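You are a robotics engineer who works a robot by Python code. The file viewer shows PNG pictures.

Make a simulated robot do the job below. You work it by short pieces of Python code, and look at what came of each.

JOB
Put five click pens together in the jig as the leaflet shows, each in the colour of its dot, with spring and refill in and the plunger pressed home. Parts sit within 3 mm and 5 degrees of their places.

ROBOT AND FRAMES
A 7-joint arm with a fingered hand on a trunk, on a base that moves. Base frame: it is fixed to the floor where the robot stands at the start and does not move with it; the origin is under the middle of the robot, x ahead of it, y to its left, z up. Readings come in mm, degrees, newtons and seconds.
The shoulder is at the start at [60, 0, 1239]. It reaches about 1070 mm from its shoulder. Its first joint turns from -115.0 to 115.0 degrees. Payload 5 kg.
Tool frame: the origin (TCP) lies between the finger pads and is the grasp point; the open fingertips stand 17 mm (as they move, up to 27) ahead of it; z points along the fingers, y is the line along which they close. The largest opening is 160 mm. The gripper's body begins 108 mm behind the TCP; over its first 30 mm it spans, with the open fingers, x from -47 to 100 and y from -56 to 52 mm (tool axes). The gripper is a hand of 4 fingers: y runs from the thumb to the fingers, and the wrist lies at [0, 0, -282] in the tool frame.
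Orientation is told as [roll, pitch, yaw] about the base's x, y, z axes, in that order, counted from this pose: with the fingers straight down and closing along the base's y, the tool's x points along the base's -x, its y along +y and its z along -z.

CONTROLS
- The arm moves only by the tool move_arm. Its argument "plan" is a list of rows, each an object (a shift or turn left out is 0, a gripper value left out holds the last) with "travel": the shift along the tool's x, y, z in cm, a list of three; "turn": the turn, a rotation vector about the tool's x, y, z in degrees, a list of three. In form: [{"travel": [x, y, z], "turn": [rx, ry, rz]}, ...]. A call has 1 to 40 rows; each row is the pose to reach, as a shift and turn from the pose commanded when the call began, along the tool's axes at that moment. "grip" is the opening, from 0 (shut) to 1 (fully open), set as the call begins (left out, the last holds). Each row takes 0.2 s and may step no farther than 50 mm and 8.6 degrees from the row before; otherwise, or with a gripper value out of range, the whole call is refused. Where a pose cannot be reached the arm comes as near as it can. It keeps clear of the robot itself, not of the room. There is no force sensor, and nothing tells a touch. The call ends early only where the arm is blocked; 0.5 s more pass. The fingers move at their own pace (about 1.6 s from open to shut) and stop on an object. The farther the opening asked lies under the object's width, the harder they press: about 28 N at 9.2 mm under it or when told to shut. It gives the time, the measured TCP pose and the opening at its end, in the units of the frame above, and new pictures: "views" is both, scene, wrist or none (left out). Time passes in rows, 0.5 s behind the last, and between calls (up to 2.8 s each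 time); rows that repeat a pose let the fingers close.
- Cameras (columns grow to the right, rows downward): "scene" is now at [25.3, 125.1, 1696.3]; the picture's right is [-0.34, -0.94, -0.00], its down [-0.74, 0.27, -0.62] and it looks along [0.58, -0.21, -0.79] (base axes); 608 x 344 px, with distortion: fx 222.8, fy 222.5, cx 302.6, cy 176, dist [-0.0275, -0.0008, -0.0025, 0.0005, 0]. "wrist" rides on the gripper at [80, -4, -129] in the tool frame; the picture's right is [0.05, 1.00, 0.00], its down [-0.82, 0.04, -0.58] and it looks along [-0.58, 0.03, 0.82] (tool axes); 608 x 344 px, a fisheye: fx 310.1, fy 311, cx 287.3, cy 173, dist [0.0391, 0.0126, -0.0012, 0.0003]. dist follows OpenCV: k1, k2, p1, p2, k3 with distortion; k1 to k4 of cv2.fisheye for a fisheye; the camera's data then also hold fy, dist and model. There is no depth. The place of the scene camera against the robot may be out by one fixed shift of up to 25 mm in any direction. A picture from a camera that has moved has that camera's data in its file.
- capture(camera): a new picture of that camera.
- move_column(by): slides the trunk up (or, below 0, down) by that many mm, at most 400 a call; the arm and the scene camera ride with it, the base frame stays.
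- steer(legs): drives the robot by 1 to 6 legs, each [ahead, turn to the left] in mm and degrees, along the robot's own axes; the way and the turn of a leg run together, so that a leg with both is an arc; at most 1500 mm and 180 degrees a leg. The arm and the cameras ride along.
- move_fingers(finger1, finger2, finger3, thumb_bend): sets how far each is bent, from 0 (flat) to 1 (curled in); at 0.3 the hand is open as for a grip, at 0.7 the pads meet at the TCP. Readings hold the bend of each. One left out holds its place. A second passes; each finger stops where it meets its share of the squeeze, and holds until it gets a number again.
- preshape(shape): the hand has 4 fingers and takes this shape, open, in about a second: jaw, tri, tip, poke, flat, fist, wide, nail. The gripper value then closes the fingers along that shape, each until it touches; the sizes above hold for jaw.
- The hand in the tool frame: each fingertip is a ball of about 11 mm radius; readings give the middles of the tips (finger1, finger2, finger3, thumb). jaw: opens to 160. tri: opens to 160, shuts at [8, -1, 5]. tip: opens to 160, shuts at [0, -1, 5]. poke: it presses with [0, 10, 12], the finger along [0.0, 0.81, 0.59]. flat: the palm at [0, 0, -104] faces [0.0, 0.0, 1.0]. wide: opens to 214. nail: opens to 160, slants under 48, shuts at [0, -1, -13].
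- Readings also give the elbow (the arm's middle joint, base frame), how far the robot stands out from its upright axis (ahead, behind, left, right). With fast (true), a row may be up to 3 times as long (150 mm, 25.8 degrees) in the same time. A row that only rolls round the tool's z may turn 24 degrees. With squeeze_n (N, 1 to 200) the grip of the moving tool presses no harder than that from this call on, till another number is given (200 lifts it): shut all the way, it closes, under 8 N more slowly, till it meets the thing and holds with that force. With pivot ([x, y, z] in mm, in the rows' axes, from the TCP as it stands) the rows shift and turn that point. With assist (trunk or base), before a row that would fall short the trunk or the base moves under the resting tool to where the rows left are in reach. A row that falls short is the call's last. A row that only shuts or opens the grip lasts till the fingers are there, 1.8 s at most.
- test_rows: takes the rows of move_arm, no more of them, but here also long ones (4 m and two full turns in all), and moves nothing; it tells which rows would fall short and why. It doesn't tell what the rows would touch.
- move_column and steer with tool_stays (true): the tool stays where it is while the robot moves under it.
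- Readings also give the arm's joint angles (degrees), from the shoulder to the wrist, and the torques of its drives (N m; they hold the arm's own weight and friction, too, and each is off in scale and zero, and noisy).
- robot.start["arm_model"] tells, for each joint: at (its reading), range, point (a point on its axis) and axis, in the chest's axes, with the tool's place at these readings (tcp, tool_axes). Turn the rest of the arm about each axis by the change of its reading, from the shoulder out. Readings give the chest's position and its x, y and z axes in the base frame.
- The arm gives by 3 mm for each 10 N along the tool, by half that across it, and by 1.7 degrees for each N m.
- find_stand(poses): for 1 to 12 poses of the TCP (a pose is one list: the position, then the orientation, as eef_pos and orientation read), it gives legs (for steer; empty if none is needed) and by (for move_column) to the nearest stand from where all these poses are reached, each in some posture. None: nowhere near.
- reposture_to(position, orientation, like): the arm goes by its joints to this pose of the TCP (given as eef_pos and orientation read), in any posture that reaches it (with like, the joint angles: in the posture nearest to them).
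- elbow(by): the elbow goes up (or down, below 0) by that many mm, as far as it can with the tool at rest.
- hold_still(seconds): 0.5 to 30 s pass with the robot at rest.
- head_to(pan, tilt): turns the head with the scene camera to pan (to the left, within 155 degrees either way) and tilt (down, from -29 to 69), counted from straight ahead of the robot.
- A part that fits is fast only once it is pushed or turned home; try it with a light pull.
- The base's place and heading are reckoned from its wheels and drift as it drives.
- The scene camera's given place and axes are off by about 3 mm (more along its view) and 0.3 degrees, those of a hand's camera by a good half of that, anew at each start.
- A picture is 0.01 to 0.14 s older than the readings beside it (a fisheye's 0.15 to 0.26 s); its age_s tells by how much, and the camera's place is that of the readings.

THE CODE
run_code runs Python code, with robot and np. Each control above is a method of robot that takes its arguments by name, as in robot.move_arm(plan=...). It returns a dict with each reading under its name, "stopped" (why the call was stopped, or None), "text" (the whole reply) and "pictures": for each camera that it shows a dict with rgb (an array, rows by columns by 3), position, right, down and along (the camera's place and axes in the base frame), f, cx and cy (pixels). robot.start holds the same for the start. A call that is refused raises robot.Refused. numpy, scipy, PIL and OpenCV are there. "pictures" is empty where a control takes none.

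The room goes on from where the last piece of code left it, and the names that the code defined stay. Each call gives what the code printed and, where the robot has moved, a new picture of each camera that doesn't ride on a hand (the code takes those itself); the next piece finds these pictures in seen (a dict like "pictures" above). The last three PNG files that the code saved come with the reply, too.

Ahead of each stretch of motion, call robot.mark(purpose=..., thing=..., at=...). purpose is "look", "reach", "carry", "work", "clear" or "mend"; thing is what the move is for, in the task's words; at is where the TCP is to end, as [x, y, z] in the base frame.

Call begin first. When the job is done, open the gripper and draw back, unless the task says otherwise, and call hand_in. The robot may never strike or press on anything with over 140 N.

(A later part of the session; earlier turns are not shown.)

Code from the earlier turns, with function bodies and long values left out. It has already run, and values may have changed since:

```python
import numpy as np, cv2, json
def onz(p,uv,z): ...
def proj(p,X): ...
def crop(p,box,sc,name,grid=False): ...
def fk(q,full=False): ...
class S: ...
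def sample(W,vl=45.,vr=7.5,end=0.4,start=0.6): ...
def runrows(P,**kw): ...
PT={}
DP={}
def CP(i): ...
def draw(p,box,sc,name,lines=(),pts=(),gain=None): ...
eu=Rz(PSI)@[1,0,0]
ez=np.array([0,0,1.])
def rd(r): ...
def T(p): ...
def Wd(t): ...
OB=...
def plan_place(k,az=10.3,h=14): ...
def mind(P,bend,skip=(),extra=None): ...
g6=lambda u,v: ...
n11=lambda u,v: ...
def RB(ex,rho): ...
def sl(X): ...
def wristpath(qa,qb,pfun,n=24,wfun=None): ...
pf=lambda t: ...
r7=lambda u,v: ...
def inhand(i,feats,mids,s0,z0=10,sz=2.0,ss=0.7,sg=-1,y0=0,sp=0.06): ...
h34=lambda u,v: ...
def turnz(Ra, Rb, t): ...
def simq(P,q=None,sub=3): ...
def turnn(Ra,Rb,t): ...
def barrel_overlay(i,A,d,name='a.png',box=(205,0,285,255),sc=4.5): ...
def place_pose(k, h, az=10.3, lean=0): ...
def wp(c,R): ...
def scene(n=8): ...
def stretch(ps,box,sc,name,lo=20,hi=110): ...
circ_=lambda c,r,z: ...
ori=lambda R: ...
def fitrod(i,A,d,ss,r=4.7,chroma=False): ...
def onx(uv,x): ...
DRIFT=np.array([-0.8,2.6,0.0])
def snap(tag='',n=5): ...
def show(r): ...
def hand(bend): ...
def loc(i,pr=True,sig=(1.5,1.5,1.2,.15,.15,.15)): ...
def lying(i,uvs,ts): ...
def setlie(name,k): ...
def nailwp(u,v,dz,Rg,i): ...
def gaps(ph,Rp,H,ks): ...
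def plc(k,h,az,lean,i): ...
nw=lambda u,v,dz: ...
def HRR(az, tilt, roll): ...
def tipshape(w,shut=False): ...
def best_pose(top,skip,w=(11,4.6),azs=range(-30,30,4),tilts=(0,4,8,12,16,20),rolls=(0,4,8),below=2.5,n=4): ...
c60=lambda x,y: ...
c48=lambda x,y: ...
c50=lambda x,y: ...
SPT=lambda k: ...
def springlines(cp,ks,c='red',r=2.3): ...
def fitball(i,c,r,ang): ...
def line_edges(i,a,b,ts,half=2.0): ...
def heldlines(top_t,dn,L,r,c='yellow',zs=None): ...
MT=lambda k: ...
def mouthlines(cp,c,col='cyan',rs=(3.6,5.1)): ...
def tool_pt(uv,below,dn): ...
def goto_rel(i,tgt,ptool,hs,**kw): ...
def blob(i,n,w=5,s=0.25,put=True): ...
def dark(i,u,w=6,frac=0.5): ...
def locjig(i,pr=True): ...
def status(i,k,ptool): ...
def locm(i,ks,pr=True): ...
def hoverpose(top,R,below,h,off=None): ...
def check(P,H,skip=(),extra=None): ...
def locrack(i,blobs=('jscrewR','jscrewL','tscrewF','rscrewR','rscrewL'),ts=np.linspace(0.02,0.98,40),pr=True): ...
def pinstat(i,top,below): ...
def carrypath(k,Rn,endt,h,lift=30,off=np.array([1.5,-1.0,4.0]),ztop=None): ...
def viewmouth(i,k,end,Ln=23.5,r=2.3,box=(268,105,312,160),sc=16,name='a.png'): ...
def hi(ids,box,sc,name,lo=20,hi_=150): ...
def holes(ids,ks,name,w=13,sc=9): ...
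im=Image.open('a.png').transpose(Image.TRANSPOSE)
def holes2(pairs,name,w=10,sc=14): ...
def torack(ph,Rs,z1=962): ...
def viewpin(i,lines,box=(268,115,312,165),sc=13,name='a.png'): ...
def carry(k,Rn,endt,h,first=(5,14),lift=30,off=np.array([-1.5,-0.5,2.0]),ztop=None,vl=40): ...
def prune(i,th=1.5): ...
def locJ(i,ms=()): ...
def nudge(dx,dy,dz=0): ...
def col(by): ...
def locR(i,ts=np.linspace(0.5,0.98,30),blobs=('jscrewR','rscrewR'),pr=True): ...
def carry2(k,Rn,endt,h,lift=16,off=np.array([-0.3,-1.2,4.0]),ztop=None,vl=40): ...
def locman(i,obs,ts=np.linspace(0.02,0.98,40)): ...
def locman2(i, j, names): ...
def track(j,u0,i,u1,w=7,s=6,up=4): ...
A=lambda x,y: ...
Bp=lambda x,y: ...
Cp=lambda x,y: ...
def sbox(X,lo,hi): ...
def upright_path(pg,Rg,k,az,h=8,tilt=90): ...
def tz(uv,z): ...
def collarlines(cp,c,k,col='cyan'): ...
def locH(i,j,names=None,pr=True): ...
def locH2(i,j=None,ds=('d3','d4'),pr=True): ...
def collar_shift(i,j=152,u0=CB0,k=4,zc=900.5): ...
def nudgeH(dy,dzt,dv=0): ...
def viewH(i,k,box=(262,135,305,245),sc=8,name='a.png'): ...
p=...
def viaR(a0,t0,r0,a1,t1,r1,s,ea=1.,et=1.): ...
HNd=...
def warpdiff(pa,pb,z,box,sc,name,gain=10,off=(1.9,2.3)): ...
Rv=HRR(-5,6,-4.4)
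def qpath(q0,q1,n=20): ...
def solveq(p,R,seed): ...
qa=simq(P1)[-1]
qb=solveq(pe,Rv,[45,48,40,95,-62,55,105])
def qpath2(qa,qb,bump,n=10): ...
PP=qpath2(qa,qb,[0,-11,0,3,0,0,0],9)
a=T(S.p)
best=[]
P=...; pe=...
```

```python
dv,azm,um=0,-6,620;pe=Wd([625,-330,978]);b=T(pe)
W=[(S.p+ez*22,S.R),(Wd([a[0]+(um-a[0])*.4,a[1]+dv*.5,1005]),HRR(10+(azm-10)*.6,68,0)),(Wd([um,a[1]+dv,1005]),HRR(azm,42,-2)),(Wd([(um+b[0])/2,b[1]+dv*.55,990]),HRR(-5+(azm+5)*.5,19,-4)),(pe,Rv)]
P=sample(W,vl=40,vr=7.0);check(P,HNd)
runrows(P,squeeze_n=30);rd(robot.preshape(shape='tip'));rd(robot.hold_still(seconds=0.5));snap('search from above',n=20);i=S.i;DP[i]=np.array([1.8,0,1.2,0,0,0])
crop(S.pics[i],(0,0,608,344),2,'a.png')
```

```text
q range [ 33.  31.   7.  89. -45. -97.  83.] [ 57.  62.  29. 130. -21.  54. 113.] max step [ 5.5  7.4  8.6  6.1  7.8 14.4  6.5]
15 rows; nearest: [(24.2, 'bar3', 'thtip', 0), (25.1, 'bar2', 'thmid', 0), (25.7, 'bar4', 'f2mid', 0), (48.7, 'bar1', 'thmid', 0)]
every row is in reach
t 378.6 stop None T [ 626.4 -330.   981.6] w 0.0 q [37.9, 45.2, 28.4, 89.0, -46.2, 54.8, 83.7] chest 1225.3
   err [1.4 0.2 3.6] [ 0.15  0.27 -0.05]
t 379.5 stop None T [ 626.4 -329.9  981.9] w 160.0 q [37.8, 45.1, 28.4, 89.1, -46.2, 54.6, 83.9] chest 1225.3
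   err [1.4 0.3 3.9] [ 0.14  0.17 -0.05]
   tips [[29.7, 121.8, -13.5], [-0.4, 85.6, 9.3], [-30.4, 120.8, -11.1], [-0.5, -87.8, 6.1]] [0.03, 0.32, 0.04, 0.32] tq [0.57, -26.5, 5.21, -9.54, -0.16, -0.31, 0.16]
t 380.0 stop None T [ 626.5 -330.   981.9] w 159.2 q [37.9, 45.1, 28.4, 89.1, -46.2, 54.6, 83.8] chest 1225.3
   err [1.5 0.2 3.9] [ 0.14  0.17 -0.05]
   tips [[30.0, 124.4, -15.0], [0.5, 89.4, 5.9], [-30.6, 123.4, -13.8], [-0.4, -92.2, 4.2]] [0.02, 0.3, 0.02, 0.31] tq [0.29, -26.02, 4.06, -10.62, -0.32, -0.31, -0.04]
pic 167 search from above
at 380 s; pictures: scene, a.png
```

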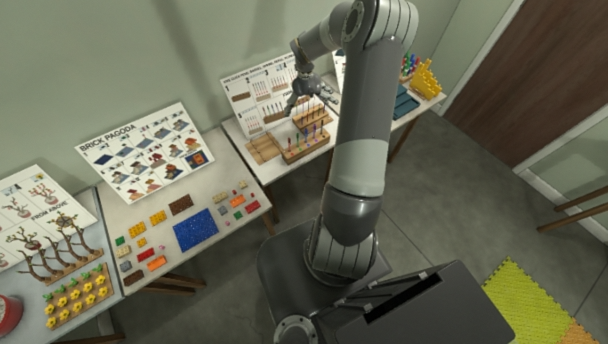

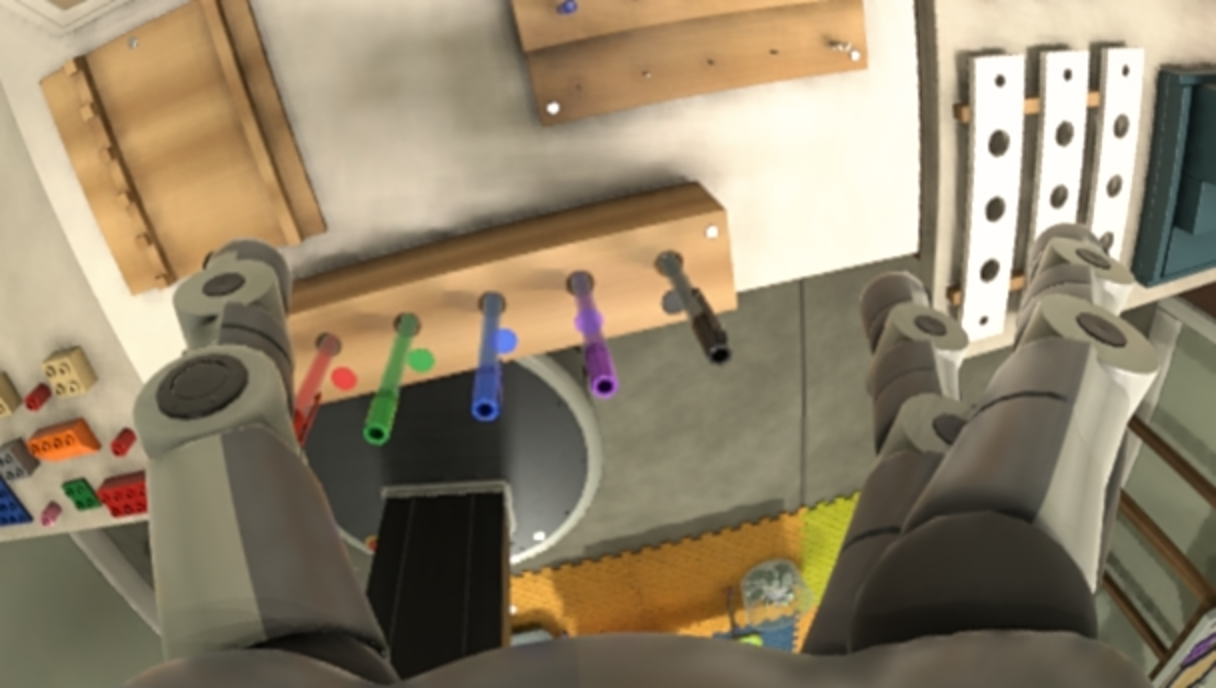

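```python
import inspect
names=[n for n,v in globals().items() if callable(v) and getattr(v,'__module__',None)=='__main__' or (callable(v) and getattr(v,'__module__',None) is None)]
print(names)
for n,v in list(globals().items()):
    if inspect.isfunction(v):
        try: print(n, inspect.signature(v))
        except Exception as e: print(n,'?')
```

```text
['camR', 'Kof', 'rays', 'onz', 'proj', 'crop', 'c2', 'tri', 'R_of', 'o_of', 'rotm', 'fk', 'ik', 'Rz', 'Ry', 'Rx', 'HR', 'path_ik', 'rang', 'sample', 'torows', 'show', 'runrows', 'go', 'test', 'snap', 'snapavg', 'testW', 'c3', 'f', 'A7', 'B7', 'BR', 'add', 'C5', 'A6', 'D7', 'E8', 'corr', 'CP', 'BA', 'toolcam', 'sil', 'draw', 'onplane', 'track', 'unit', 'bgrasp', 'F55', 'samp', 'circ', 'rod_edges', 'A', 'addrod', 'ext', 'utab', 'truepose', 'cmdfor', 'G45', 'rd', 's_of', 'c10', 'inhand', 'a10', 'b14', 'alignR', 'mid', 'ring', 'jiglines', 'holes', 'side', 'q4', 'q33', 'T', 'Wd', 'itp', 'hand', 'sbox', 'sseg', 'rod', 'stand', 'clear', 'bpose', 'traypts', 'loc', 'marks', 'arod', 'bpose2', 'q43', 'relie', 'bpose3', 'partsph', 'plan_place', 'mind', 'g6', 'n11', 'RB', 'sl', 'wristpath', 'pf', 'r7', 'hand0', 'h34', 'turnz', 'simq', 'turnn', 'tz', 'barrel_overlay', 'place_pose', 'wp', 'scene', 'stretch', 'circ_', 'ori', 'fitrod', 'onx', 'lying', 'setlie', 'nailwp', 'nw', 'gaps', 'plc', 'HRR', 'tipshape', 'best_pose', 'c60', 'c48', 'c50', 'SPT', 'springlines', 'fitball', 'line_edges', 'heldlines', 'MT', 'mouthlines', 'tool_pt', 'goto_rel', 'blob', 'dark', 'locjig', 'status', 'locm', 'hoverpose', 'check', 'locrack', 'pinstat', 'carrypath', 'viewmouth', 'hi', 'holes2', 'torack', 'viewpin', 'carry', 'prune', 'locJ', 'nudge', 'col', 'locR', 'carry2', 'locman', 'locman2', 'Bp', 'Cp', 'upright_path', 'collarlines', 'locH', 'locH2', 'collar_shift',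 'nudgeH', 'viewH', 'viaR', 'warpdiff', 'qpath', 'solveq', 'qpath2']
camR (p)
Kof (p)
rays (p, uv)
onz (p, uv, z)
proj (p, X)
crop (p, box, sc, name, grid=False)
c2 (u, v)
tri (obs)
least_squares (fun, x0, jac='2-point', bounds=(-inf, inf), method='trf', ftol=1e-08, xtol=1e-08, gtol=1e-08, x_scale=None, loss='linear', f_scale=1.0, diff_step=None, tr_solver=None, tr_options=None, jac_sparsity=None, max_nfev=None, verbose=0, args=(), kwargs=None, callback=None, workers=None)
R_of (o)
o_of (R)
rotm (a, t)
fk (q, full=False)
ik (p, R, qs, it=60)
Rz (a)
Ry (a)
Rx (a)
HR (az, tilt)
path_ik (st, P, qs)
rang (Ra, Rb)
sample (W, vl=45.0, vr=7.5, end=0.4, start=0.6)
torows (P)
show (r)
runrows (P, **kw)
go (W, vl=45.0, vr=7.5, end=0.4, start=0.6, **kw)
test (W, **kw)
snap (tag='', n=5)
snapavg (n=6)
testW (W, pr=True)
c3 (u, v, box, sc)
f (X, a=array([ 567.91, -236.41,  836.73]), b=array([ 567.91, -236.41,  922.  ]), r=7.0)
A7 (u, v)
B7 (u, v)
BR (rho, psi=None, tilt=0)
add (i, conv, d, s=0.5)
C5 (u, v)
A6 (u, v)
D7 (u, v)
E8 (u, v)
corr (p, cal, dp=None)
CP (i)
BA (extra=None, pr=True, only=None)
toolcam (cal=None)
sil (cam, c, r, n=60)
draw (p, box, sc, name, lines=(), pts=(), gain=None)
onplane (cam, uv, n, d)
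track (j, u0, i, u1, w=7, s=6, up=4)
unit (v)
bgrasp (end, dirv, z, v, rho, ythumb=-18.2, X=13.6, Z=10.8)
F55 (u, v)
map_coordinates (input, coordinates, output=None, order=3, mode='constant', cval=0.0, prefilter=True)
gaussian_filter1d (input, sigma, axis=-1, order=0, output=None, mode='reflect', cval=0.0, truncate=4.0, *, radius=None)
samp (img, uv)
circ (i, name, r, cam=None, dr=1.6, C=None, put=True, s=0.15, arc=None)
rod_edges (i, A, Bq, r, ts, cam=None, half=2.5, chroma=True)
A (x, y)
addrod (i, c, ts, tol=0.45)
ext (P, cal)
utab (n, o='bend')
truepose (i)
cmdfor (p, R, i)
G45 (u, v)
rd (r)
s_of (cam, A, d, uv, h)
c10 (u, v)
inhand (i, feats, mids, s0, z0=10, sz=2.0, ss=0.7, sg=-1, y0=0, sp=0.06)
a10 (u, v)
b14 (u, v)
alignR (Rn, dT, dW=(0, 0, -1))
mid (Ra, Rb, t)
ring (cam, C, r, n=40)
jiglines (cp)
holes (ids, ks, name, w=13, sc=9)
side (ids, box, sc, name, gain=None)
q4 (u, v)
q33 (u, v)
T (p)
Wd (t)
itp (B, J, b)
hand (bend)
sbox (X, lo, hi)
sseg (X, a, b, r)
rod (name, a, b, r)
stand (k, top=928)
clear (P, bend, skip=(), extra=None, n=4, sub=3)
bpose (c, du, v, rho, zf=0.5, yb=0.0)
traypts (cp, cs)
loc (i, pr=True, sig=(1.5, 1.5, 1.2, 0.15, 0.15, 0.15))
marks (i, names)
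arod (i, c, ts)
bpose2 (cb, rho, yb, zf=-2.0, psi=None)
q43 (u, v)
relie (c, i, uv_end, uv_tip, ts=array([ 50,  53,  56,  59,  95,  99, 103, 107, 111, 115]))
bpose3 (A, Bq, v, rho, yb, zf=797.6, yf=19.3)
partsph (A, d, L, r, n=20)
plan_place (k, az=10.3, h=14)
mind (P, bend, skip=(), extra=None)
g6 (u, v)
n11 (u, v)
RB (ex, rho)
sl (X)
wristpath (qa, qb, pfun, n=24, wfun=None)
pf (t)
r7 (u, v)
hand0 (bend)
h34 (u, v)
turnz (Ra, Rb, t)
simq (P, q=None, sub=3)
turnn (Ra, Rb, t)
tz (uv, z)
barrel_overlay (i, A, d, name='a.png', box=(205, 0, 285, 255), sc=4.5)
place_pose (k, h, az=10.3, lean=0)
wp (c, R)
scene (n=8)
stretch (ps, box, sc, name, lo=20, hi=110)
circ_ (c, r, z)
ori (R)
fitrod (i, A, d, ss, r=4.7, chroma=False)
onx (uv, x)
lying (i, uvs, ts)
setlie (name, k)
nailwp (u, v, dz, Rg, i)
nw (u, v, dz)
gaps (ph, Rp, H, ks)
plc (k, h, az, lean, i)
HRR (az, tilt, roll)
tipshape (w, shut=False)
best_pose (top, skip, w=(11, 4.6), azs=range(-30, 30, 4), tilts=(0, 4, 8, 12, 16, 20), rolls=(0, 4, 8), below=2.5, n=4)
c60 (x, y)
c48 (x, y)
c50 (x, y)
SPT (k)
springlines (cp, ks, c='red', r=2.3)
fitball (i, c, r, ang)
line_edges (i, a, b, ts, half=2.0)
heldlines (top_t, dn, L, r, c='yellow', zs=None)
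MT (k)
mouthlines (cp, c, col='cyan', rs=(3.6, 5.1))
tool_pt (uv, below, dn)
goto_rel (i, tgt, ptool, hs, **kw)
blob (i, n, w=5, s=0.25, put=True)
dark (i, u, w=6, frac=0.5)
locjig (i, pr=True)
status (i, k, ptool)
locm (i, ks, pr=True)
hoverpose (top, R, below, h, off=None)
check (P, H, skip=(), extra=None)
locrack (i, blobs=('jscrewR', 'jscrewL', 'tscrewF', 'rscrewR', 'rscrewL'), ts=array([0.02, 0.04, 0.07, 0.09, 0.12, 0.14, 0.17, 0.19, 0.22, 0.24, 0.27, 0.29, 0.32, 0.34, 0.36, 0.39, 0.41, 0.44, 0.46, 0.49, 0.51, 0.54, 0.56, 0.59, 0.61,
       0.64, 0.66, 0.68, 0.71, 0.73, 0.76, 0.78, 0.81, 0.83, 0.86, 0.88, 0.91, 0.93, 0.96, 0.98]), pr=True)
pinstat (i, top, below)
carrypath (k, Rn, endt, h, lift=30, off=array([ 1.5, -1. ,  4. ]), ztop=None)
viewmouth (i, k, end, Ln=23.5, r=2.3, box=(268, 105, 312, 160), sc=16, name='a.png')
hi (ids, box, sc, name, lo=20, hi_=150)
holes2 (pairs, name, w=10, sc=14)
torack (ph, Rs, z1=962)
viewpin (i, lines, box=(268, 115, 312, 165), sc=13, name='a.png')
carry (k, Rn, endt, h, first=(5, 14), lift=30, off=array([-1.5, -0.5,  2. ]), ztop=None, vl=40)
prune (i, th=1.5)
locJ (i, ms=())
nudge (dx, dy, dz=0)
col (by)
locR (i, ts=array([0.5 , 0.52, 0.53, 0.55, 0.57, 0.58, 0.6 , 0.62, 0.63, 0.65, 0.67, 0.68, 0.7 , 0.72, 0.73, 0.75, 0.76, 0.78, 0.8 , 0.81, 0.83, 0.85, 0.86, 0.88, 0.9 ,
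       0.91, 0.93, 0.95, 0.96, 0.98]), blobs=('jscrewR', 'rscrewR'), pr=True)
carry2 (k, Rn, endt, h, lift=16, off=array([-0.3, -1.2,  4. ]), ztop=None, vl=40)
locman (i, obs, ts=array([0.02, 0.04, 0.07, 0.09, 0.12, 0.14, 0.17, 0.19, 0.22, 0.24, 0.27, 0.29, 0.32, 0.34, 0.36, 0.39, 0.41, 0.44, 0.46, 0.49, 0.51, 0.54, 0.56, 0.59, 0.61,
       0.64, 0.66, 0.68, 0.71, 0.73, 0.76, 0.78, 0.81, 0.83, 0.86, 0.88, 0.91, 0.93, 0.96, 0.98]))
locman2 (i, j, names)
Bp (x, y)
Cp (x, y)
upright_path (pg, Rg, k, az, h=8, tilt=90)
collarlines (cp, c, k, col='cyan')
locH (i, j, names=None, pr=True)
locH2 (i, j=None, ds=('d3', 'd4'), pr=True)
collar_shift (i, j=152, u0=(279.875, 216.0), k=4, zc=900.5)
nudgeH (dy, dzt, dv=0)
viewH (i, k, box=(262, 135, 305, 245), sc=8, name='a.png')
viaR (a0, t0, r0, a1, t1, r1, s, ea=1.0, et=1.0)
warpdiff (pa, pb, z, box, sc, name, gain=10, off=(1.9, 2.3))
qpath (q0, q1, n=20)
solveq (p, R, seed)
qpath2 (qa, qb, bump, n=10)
at 380 s; pictures: none, as the robot has not moved
```

```python
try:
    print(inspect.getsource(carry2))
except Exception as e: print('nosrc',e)
from PIL import Image
p=S['pics'][167]
print(p.keys())
im=Image.fromarray(p['rgb']).resize((608*3,344*3),Image.BICUBIC); im.save('a.png')
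print(S.keys()); print(S['last'].keys())
print(list(OB.keys()) if isinstance(OB,dict) else type(OB))
```

```text
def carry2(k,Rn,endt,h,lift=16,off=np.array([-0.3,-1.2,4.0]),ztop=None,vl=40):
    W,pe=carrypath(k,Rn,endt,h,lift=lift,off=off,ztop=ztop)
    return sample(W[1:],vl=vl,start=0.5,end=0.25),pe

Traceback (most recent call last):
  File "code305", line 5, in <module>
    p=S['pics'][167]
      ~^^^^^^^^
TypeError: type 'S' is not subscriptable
at 380 s; pictures: none, as the robot has not moved
```

```python
p=S.pics[167]
print(p.keys())
im=Image.fromarray(p['rgb']).resize((608*3,344*3),Image.BICUBIC); im.save('a.png')
```

```text
dict_keys(['position', 'right', 'down', 'along', 'f', 'cx', 'cy', 'fy', 'dist', 'model', 'age_s', 'rgb', 'tag', 'eef', 'R', 'cmd', 'tips', 'q'])
at 380 s; pictures: a.png
```

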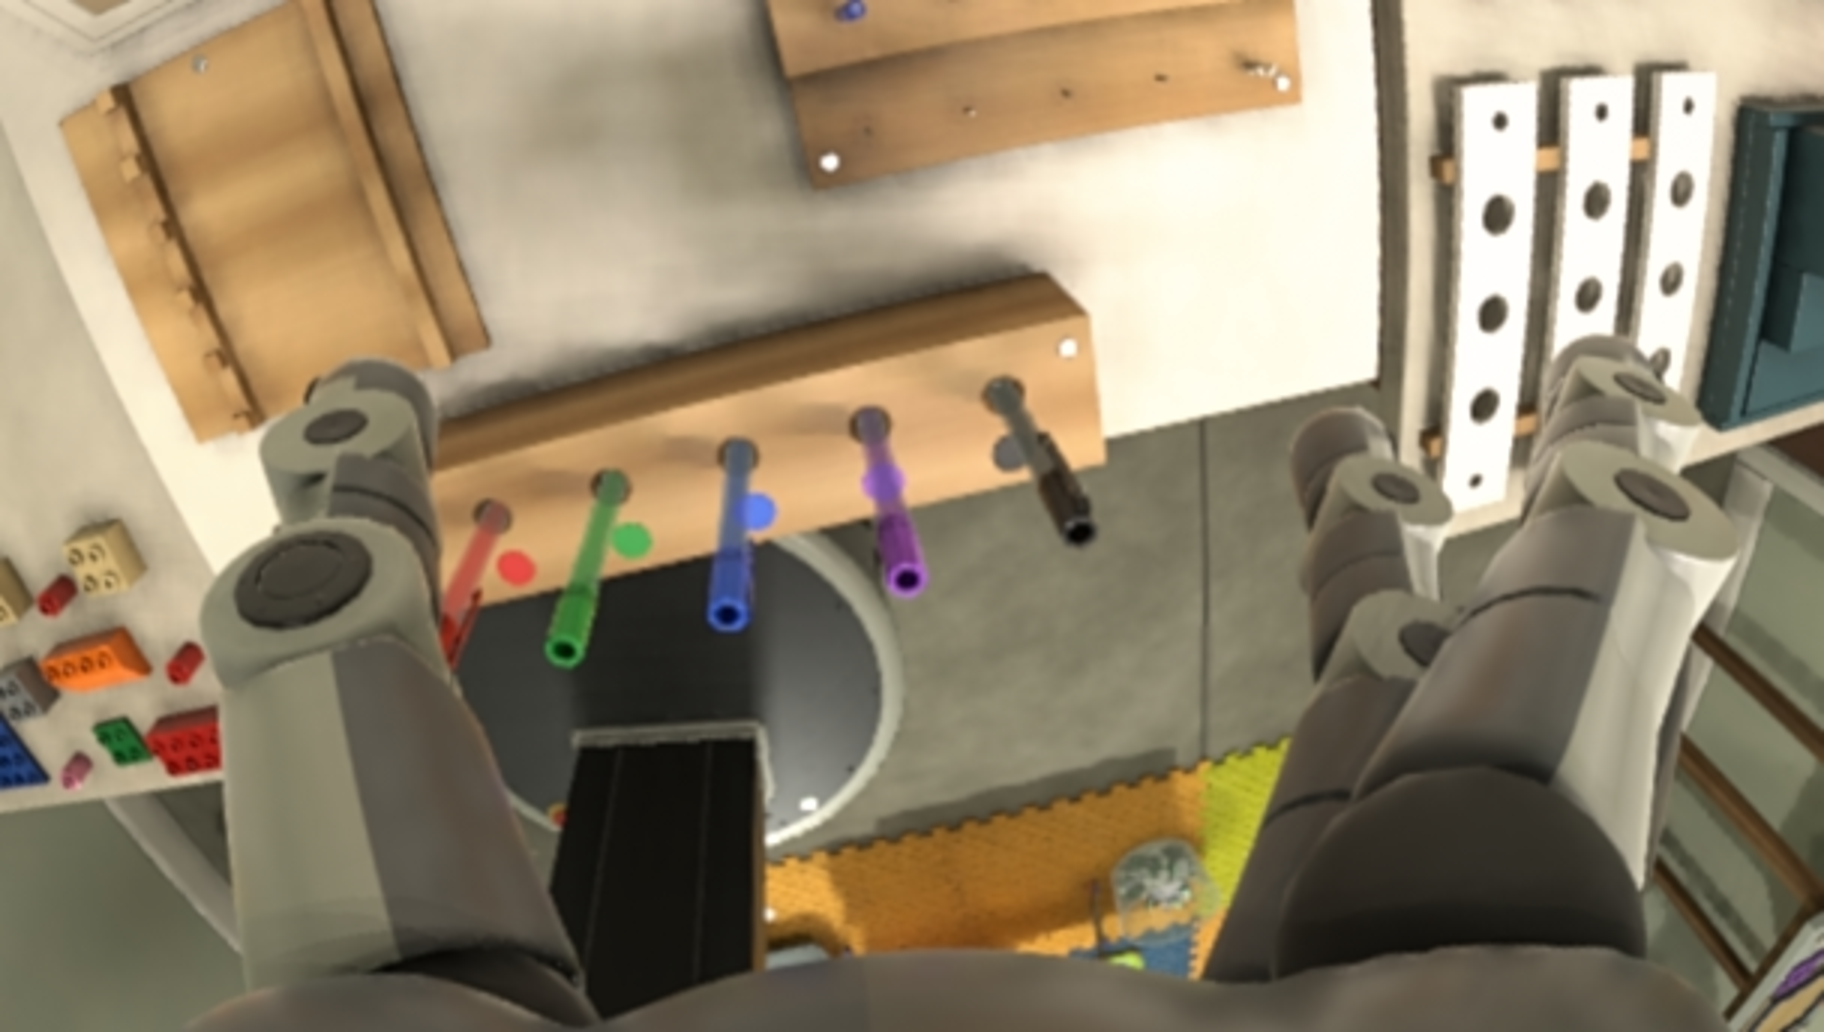

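```python
print({k:T(v).round(1).tolist() for k,v in PT.items()})
print(list(OB.keys()))
print(S.p,S.off,DRIFT)
```

```text
{'bclip': [633.6, -139.3, 804.5], 'bcol': [634.2, -157.3, 796.4], 'bend': [633.5, -185.7, 798.3], 'btip': [633.7, -49.7, 797.9], 'd0': [546.5, -190.2, 836.9], 'd1': [546.3, -236.2, 837.0], 'd2': [546.2, -282.3, 837.0], 'd3': [546.2, -328.4, 837.0], 'gclip': [745.6, -139.9, 804.5], 'gcol': [745.9, -158.2, 796.4], 'gend': [744.7, -186.3, 798.3], 'gtip': [745.1, -50.5, 797.9], 'h0': [568.5, -190.2, 837.1], 'h1': [568.3, -236.2, 837.0], 'h2': [568.4, -282.4, 837.0], 'h3': [568.6, -328.4, 837.0], 'jigBL': [590.5, -157.2, 837.0], 'jscrewL': [580.4, -166.4, 837.1], 'kclip': [661.3, -139.4, 804.5], 'kcol': [662.0, -157.7, 796.4], 'kend': [660.7, -187.0, 798.3], 'ktip': [661.5, -50.1, 797.9], 'leafBL': [778.0, -72.0, 784.4], 'pclip': [717.6, -139.7, 804.5], 'pcol': [717.7, -158.1, 796.4], 'pend': [716.9, -186.5, 798.2], 'pl0b': [699.0, -350.4, 801.3], 'pl0t': [699.8, -350.7, 857.7], 'pl1b': [699.2, -386.5, 801.2], 'pl1t': [699.6, -386.7, 857.7], 'pl2b': [699.1, -422.3, 801.3], 'pl2t': [699.6, -422.7, 857.6], 'pl3b': [699.2, -458.3, 801.3], 'pl3t': [699.3, -458.4, 857.7], 'pl4b': [699.1, -494.5, 801.3], 'pl4t': [699.3, -494.8, 857.7], 'post0': [759.0, -80.6, 797.9], 'post1': [727.6, -82.8, 805.5], 'post2': [688.0, -107.1, 842.7], 'post3': [676.3, -78.5, 795.6], 'ptip': [716.9, -49.6, 797.7], 'rackBL': [758.2, -327.5, 813.3], 'rclip': [689.5, -145.1, 804.5], 'rcol': [690.0, -163.3, 796.4], 'rend': [689.1, -192.1, 798.4], 'rf0b': [742.4, -350.4, 816.1], 'rf0t': [742.2, -350.4, 899.0], 'rf1b': [742.4, -386.6, 816.1], 'rf1t': [742.2, -386.3, 898.9], 'rf2b': [742.4, -422.6, 816.1], 'rf2t': [742.0, -422.0, 899.0], 'rf3b': [742.4, -459.1, 816.1], 'rf4b': [742.6, -494.8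, 816.1], 'rscrewL': [649.0, -335.4, 787.9], 'rtip': [689.6, -55.2, 798.0], 'trayBL': [764.2, -43.0, 783.9], 'trayBR': [763.5, -192.6, 783.8], 'trayFR': [614.9, -192.8, 783.9], 'jigFL': [535.0, -157.5, 837.1], 'trayFL': [614.9, -44.0, 783.9], 'H0': [568.5, -190.2, 837.1], 'H1': [568.3, -236.2, 837.2], 'H2': [568.2, -282.3, 837.1], 'H3': [568.2, -328.5, 837.1], 'H4': [568.3, -374.3, 837.1], 'rf3t': [741.8, -458.5, 899.0], 'rf4t': [742.1, -494.7, 899.0], 'h4': [568.2, -374.2, 837.0], 'd4': [546.3, -374.3, 837.0], 'jscrewR': [579.6, -398.4, 837.1], 'tscrewF': [621.3, -117.5, 784.6], 'tscrewB': [757.2, -117.6, 784.6], 'rscrewR': [648.2, -509.4, 787.9], 'rackFL': [640.1, -328.0, 787.5], 'rackFR': [639.4, -517.2, 787.5], 'm1': [566.8, -235.3, 927.8], 'm2': [567.3, -283.0, 927.8], 'm3': [565.8, -329.5, 927.8], 'm4': [567.0, -374.3, 927.8], 'm0': [566.5, -191.2, 927.8]}
['table', 'jig', 'tray', 'leaflet', 'rack1', 'rack2', 'rack3', 'next', 'rf0', 'pl0', 'rf1', 'pl1', 'rf2', 'pl2', 'rf3', 'pl3', 'rf4', 'pl4', 'sp4', 'bar2', 'bar4', 'bar0', 'bar3', 'bar1']
[ 673.93 -212.93  978.  ] [ 1.6  -0.57  2.43] [-0.8  2.6  0. ]
at 380 s; pictures: none, as the robot has not moved
```

```python
p=S.pics[167]
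crop(p,(200,130,420,290),7,'a.png')
crop(p,(0,0,220,170),7,'b.png')
crop(p,(220,0,480,140),6,'c.png')
```

```text
at 380 s; pictures: a.png, b.png, c.png
```

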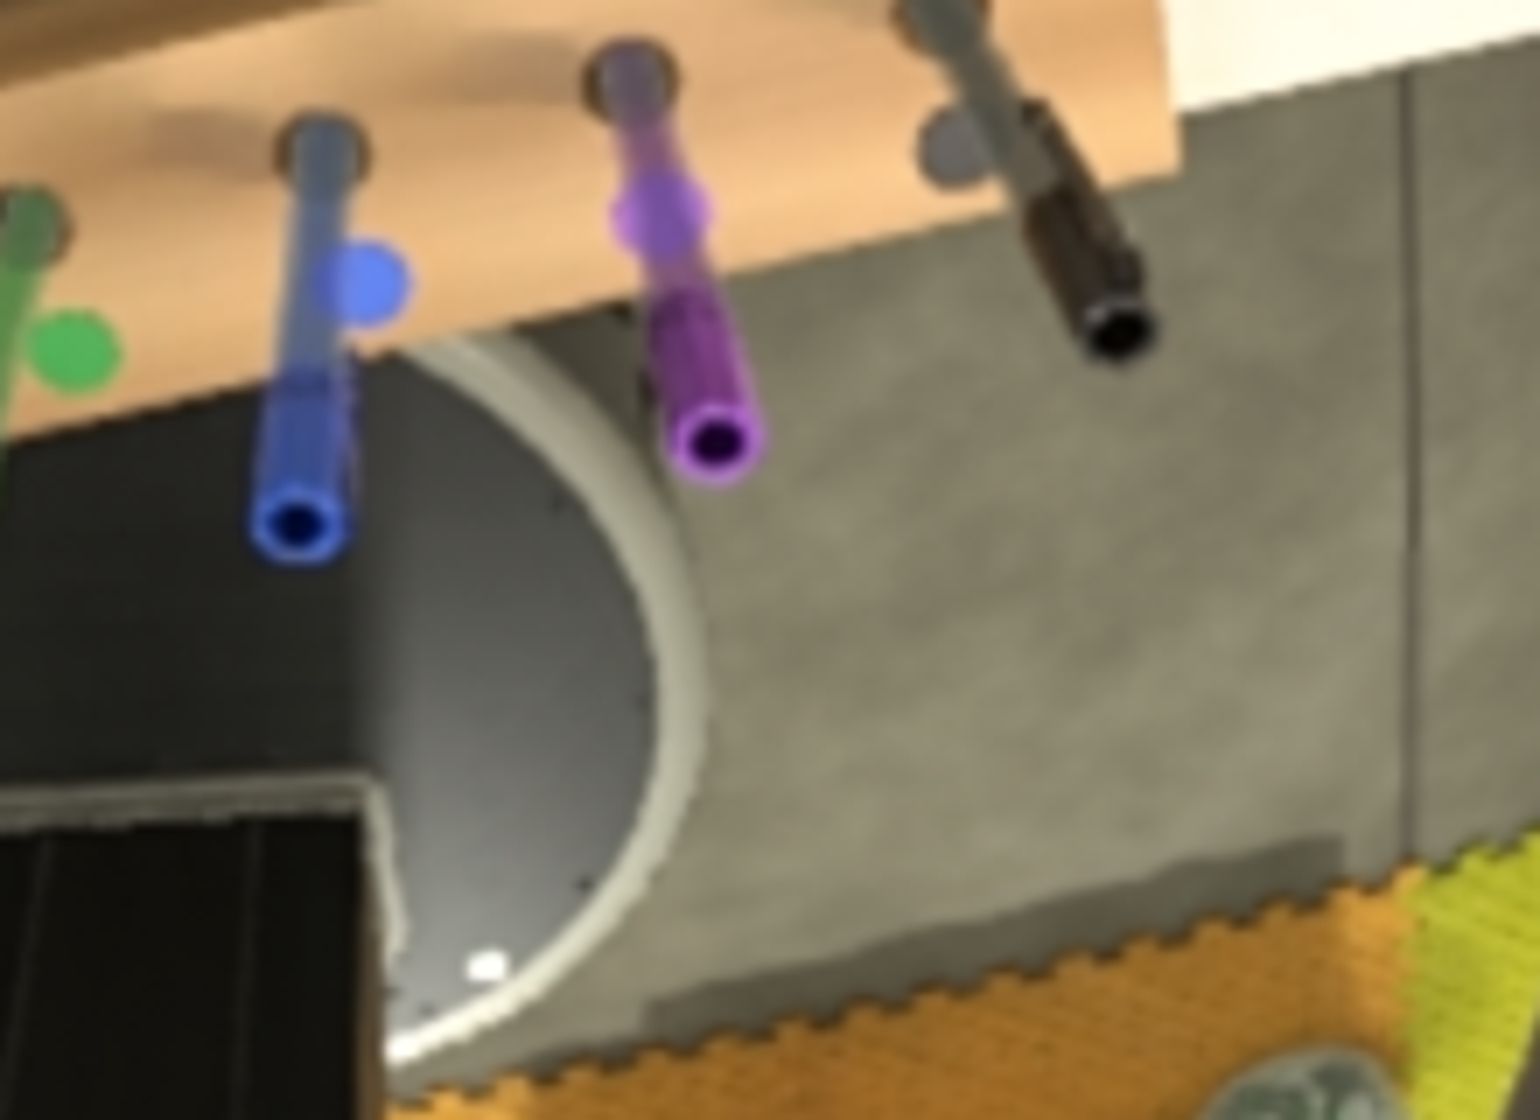

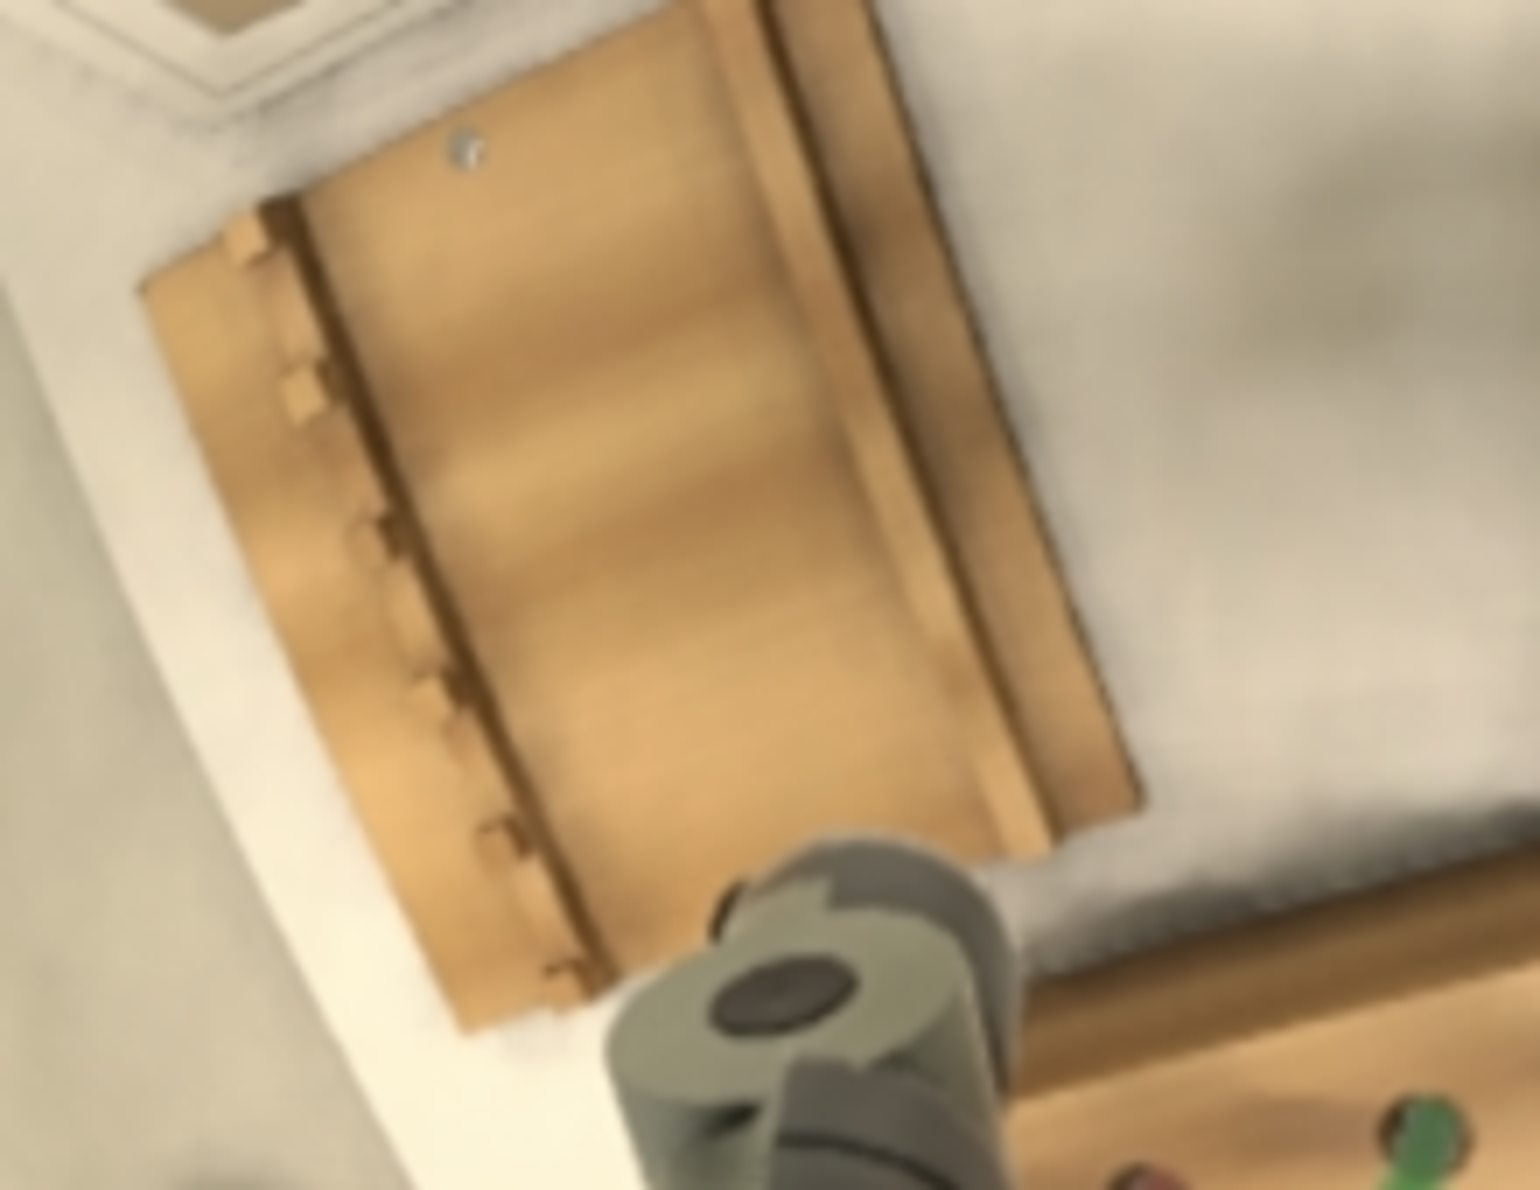

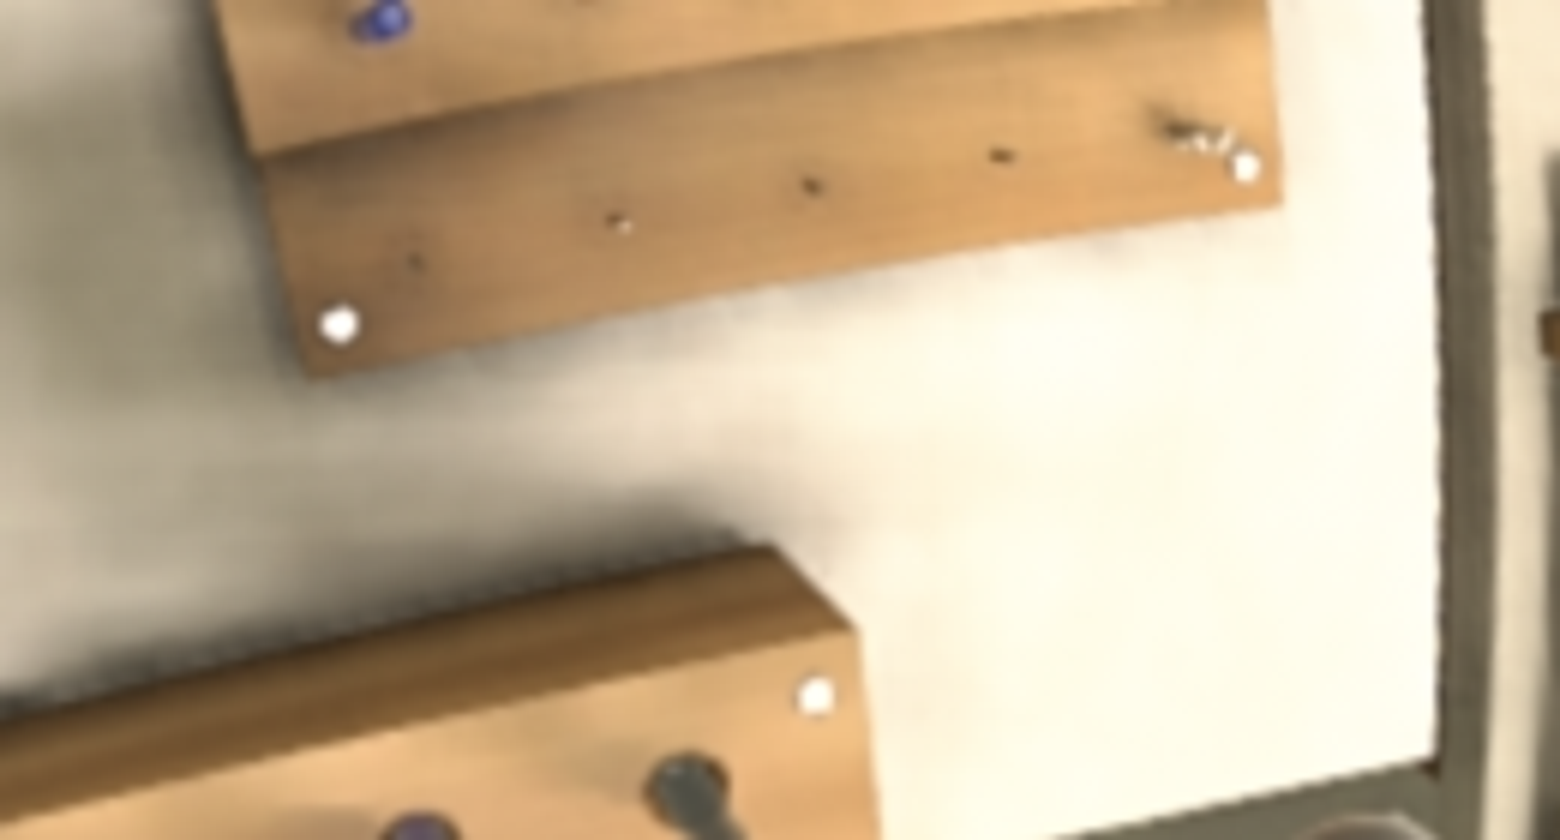

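```python
locJ(167)
cp=CP(167)
for z in (0,781.5,837): print(z,onz(cp,[(288.5,174),(292,186)],z))
ps5=scene(12)
print(ps5['position'],ps5['along'])
crop(ps5,(0,0,608,344),3,'a.png')
draw(S.pics[167],(275,162,305,200),28,'b.png',gain=0.7)
```

```text
loc 167 [-0.9  -0.91 -2.53 -0.05  0.08  0.67] sd [0.53 0.58 0.56] res {'jscrewR': [-0.0, -0.1], 'tscrewB': [0.1, 0.2]}
0 [[  94.   -279.7     0.  ]
 [  33.9  -293.37    0.  ]]
781.5 [[ 547.58 -224.49  781.5 ]
 [ 529.52 -228.6   781.5 ]]
837 [[ 579.8  -220.57  837.  ]
 [ 564.72 -224.    837.  ]]
[  20.7  121.2 1670.7] [ 0.46 -0.21 -0.87]
at 380 s; pictures: a.png, b.png
```

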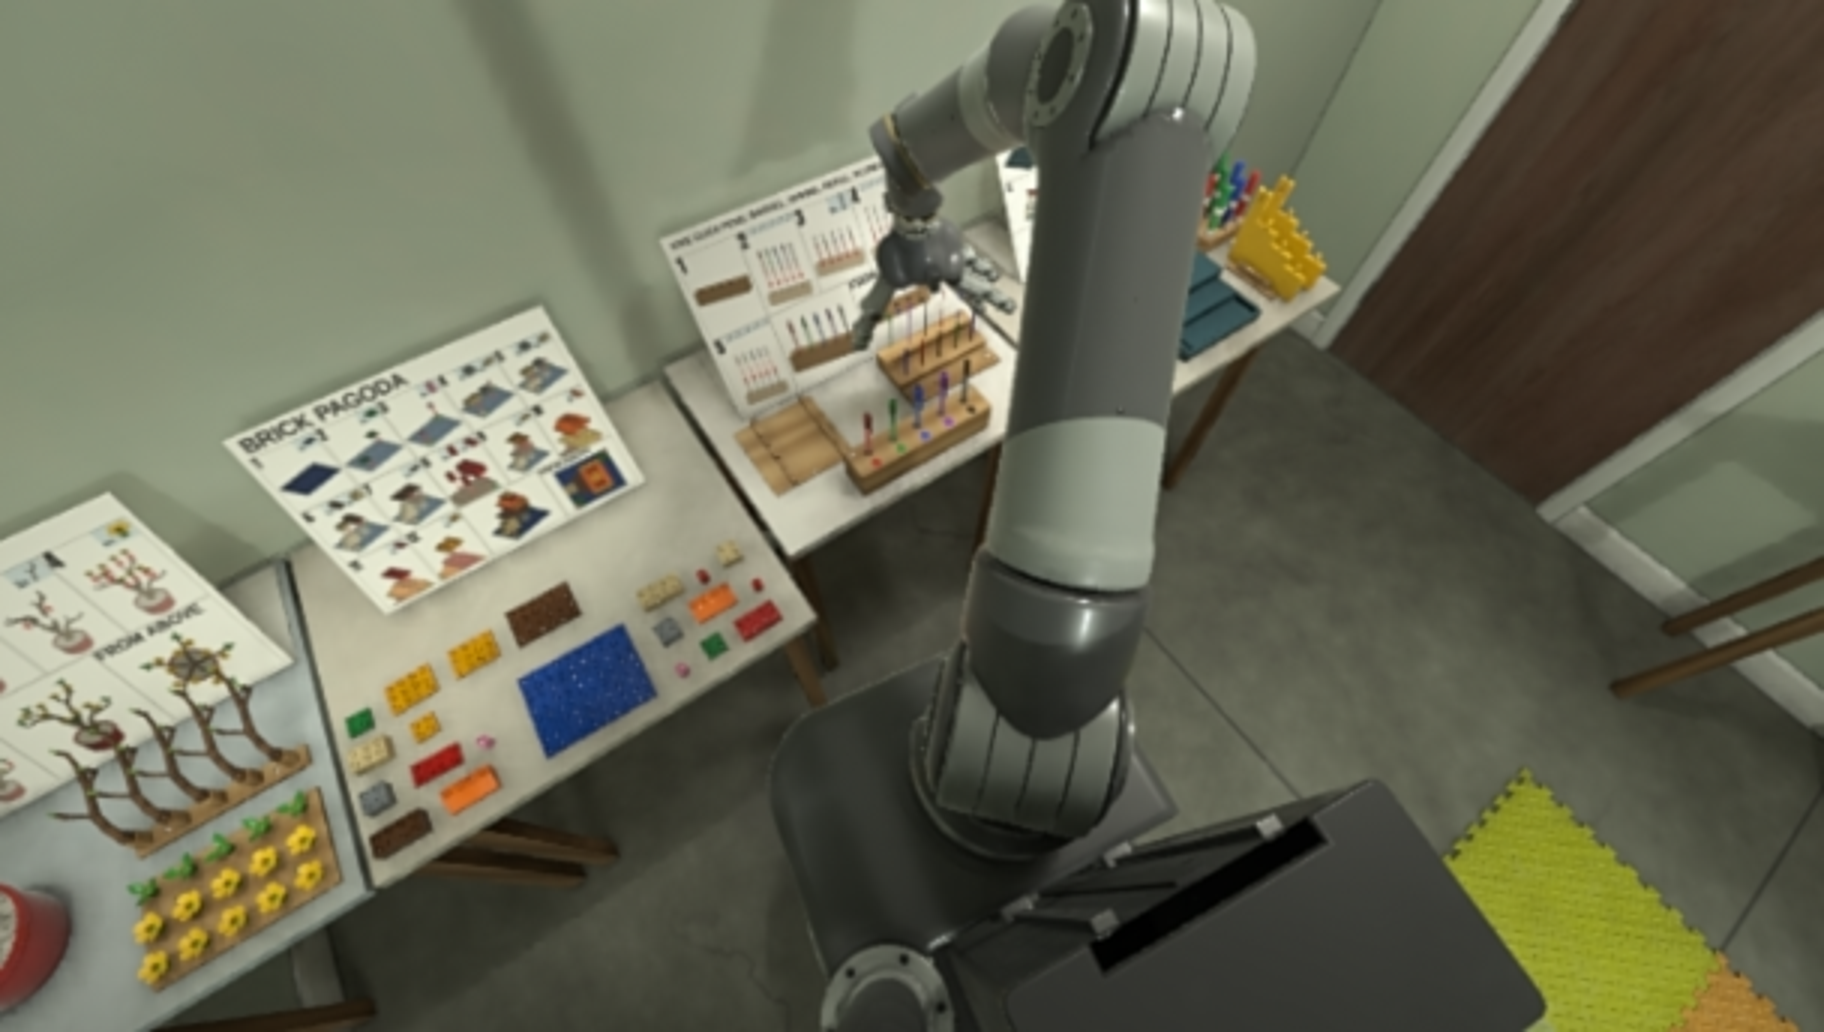

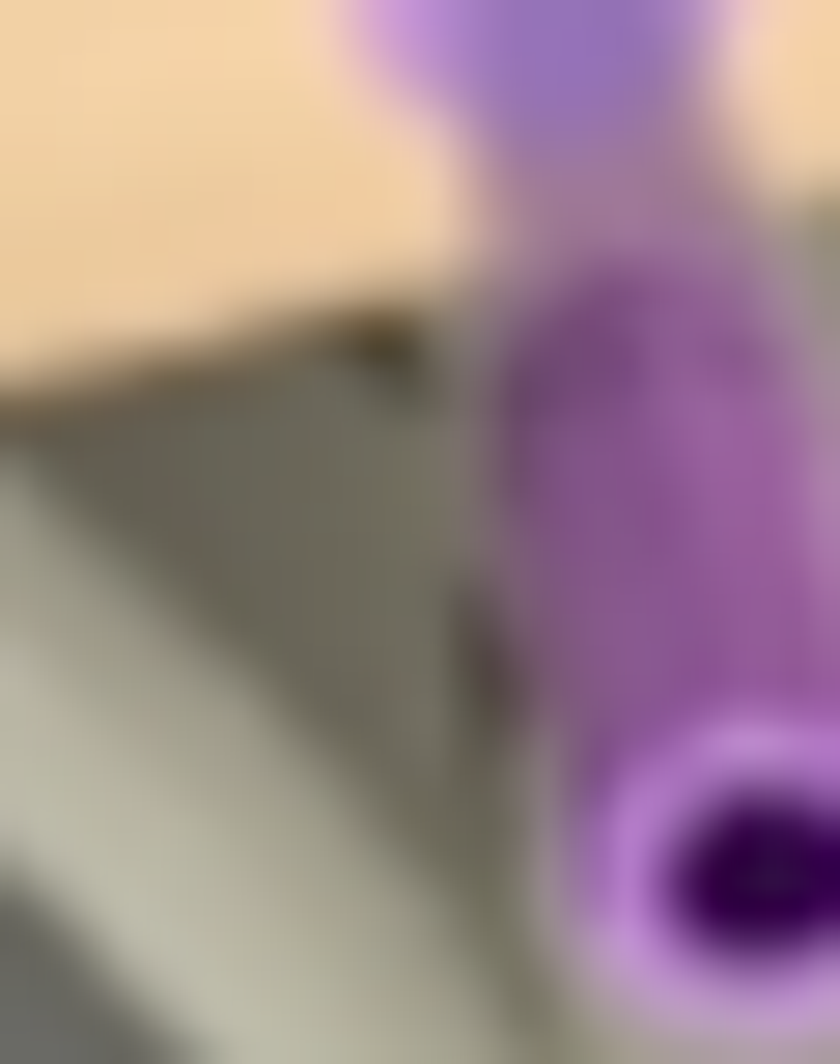

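```python
def rect(cam,img,z,xr,yr,res):
    xs=np.arange(xr[1],xr[0],-res);ys=np.arange(yr[1],yr[0],-res);Y,X=np.meshgrid(ys,xs)
    uv=proj(cam,np.c_[X.ravel(),Y.ravel(),np.full(X.size,z)]).reshape(*X.shape,2).astype(np.float32)
    return cv2.remap(np.asarray(img,np.float32),uv[...,0],uv[...,1],cv2.INTER_CUBIC)
for i in range(100,168):
    p=S.pics[i];u=proj(CP(i),[94,-280,0])[0]
    print(i,p['tag'],T(p['eef']).round(),u.round())
```

```text
100 spring at red 2 [ 570. -192.  952.] [346. 153.]
101 spring in red [ 570. -191.  946.] [347. 153.]
102 red spring released [ 570. -191.  942.] [347. 154.]
103 hover sp0 [ 654. -350.  828.] [270. 213.]
104 at sp0 [ 654. -349.  810.] [271. 216.]
105 sp0 shut [ 654. -349.  810.] [271. 216.]
106 spring over green [ 560. -233.  952.] [313. 168.]
107 again [ 560. -233.  952.] [313. 168.]
108 spring over green 2 [ 567. -234.  956.] [313. 168.]
109 spring over green 3 [ 566. -235.  953.] [313. 169.]
110 spring over green 4 [ 566. -234.  953.] [313. 169.]
111 spring in green [ 566. -237.  947.] [313. 169.]
112 spring in green 2 [ 569. -234.  945.] [313. 170.]
113 green check [ 569. -234.  945.] [313. 170.]
114 spring in green 3 [ 570. -235.  944.] [313. 170.]
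115 green spring released [ 571. -237.  941.] [313. 171.]
116 green check 2 [ 571. -237.  941.] [313. 171.]
117 hover sp2 [ 658. -422.  824.] [298. 194.]
118 at sp2 [ 654. -422.  812.] [298. 196.]
119 sp2 shut [ 653. -422.  812.] [298. 196.]
120 sp2 reopened [ 654. -422.  812.] [298. 196.]
121 at sp2 b [ 655. -423.  812.] [298. 196.]
122 sp2 shut b [ 655. -423.  812.] [298. 196.]
123 spring over blue [ 567. -284.  961.] [315. 148.]
124 spring over blue 2 [ 565. -282.  954.] [316. 149.]
125 spring over blue 3 [ 565. -283.  953.] [316. 149.]
126 spring in blue [ 565. -283.  948.] [316. 149.]
127 spring in blue avg [ 565. -283.  948.] [316. 149.]
128 spring in blue 2 [ 565. -284.  941.] [316. 150.]
129 blue spring released [ 565. -284.  941.] [316. 150.]
130 hover sp3 [ 654. -455.  823.] [290. 197.]
131 at sp3 [ 656. -461.  811.] [289. 199.]
132 at sp3 b [ 657. -459.  811.] [290. 199.]
133 sp3 shut [ 657. -459.  812.] [290. 199.]
134 sp3 reopened [ 655. -456.  810.] [290. 199.]
135 at sp3 c [ 654. -457.  812.] [289. 198.]
136 at sp3 d [ 655. -459.  812.] [289. 199.]
137 sp3 shut b [ 655. -459.  812.] [289. 199.]
138 spring over purple [ 564. -328.  958.] [305. 151.]
139 purple check [ 564. -328.  958.] [305. 151.]
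140 look for sp3 [ 624. -407.  968.] [295. 167.]
141 eased [ 625. -407.  968.] [295. 167.]
142 over table [ 610. -461.  815.] [284. 191.]
143 opened over table [ 610. -463.  807.] [284. 192.]
144 at standing [ 612. -463.  804.] [284. 192.]
145 standing shut [ 612. -463.  804.] [284. 192.]
146 standing shut avg [ 612. -463.  804.] [284. 192.]
147 nail over spring [ 594. -455.  794.] [311. 171.]
148 nails at spring [ 597. -455.  780.] [312. 173.]
149 nails shut [ 596. -455.  780.] [312. 173.]
150 nails lifted [ 595. -459.  807.] [310. 169.]
151 level over purple [ 569. -331.  955.] [253. 622.]
152 before black [ 562. -378.  946.] [233. 619.]
153 probe black [ 565. -376.  943.] [234. 622.]
154 over black [ 572. -377.  945.] [234. 623.]
155 over black 2 [ 572. -377.  948.] [233. 623.]
156 over black 3 [ 572. -378.  947.] [234. 623.]
157 in black [ 572. -379.  942.] [232. 624.]
158 in black 2 [ 571. -379.  937.] [232. 624.]
159 black released [ 571. -379.  937.] [232. 624.]
160 over fallen [ 673. -213.  822.] [117. -96.]
161 nails at fallen [ 667. -217.  783.] [ 114. -100.]
162 nails down [ 666. -218.  781.] [ 114. -101.]
163 nails shut 2 [ 668. -216.  781.] [ 111. -101.]
164 nails lifted 2 [ 667. -216.  824.] [119. -96.]
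165 level over purple 2 [ 570. -332.  954.] [251. 623.]
166 search [ 570. -332.  954.] [251. 623.]
167 search from above [ 626. -330.  982.] [289. 174.]
at 380 s; pictures: none, as the robot has not moved
```

```python
ims=[]
for i in (140,141,167):
    m=rect(CP(i),S.pics[i]['rgb'],0,(-200,400),(-700,0),1.2);ims.append(np.clip((m/255.)**0.8*300,0,255).astype(np.uint8))
Image.fromarray(np.hstack(ims)).save('a.png')
ims=[]
for i in (140,167):
    ims.append(cv2.resize(S.pics[i]['rgb'],None,fx=2.5,fy=2.5,interpolation=cv2.INTER_CUBIC))
Image.fromarray(np.vstack(ims)).save('b.png')
ims=[]
for i in (164,165):
    ims.append(cv2.resize(S.pics[i]['rgb'],None,fx=2.5,fy=2.5,interpolation=cv2.INTER_CUBIC))
Image.fromarray(np.vstack(ims)).save('c.png')
```

```text
code313:3: RuntimeWarning: invalid value encountered in power
  m=rect(CP(i),S.pics[i]['rgb'],0,(-200,400),(-700,0),1.2);ims.append(np.clip((m/255.)**0.8*300,0,255).astype(np.uint8))
code313:3: RuntimeWarning: invalid value encountered in cast
  m=rect(CP(i),S.pics[i]['rgb'],0,(-200,400),(-700,0),1.2);ims.append(np.clip((m/255.)**0.8*300,0,255).astype(np.uint8))
at 380 s; pictures: a.png, b.png, c.png
```

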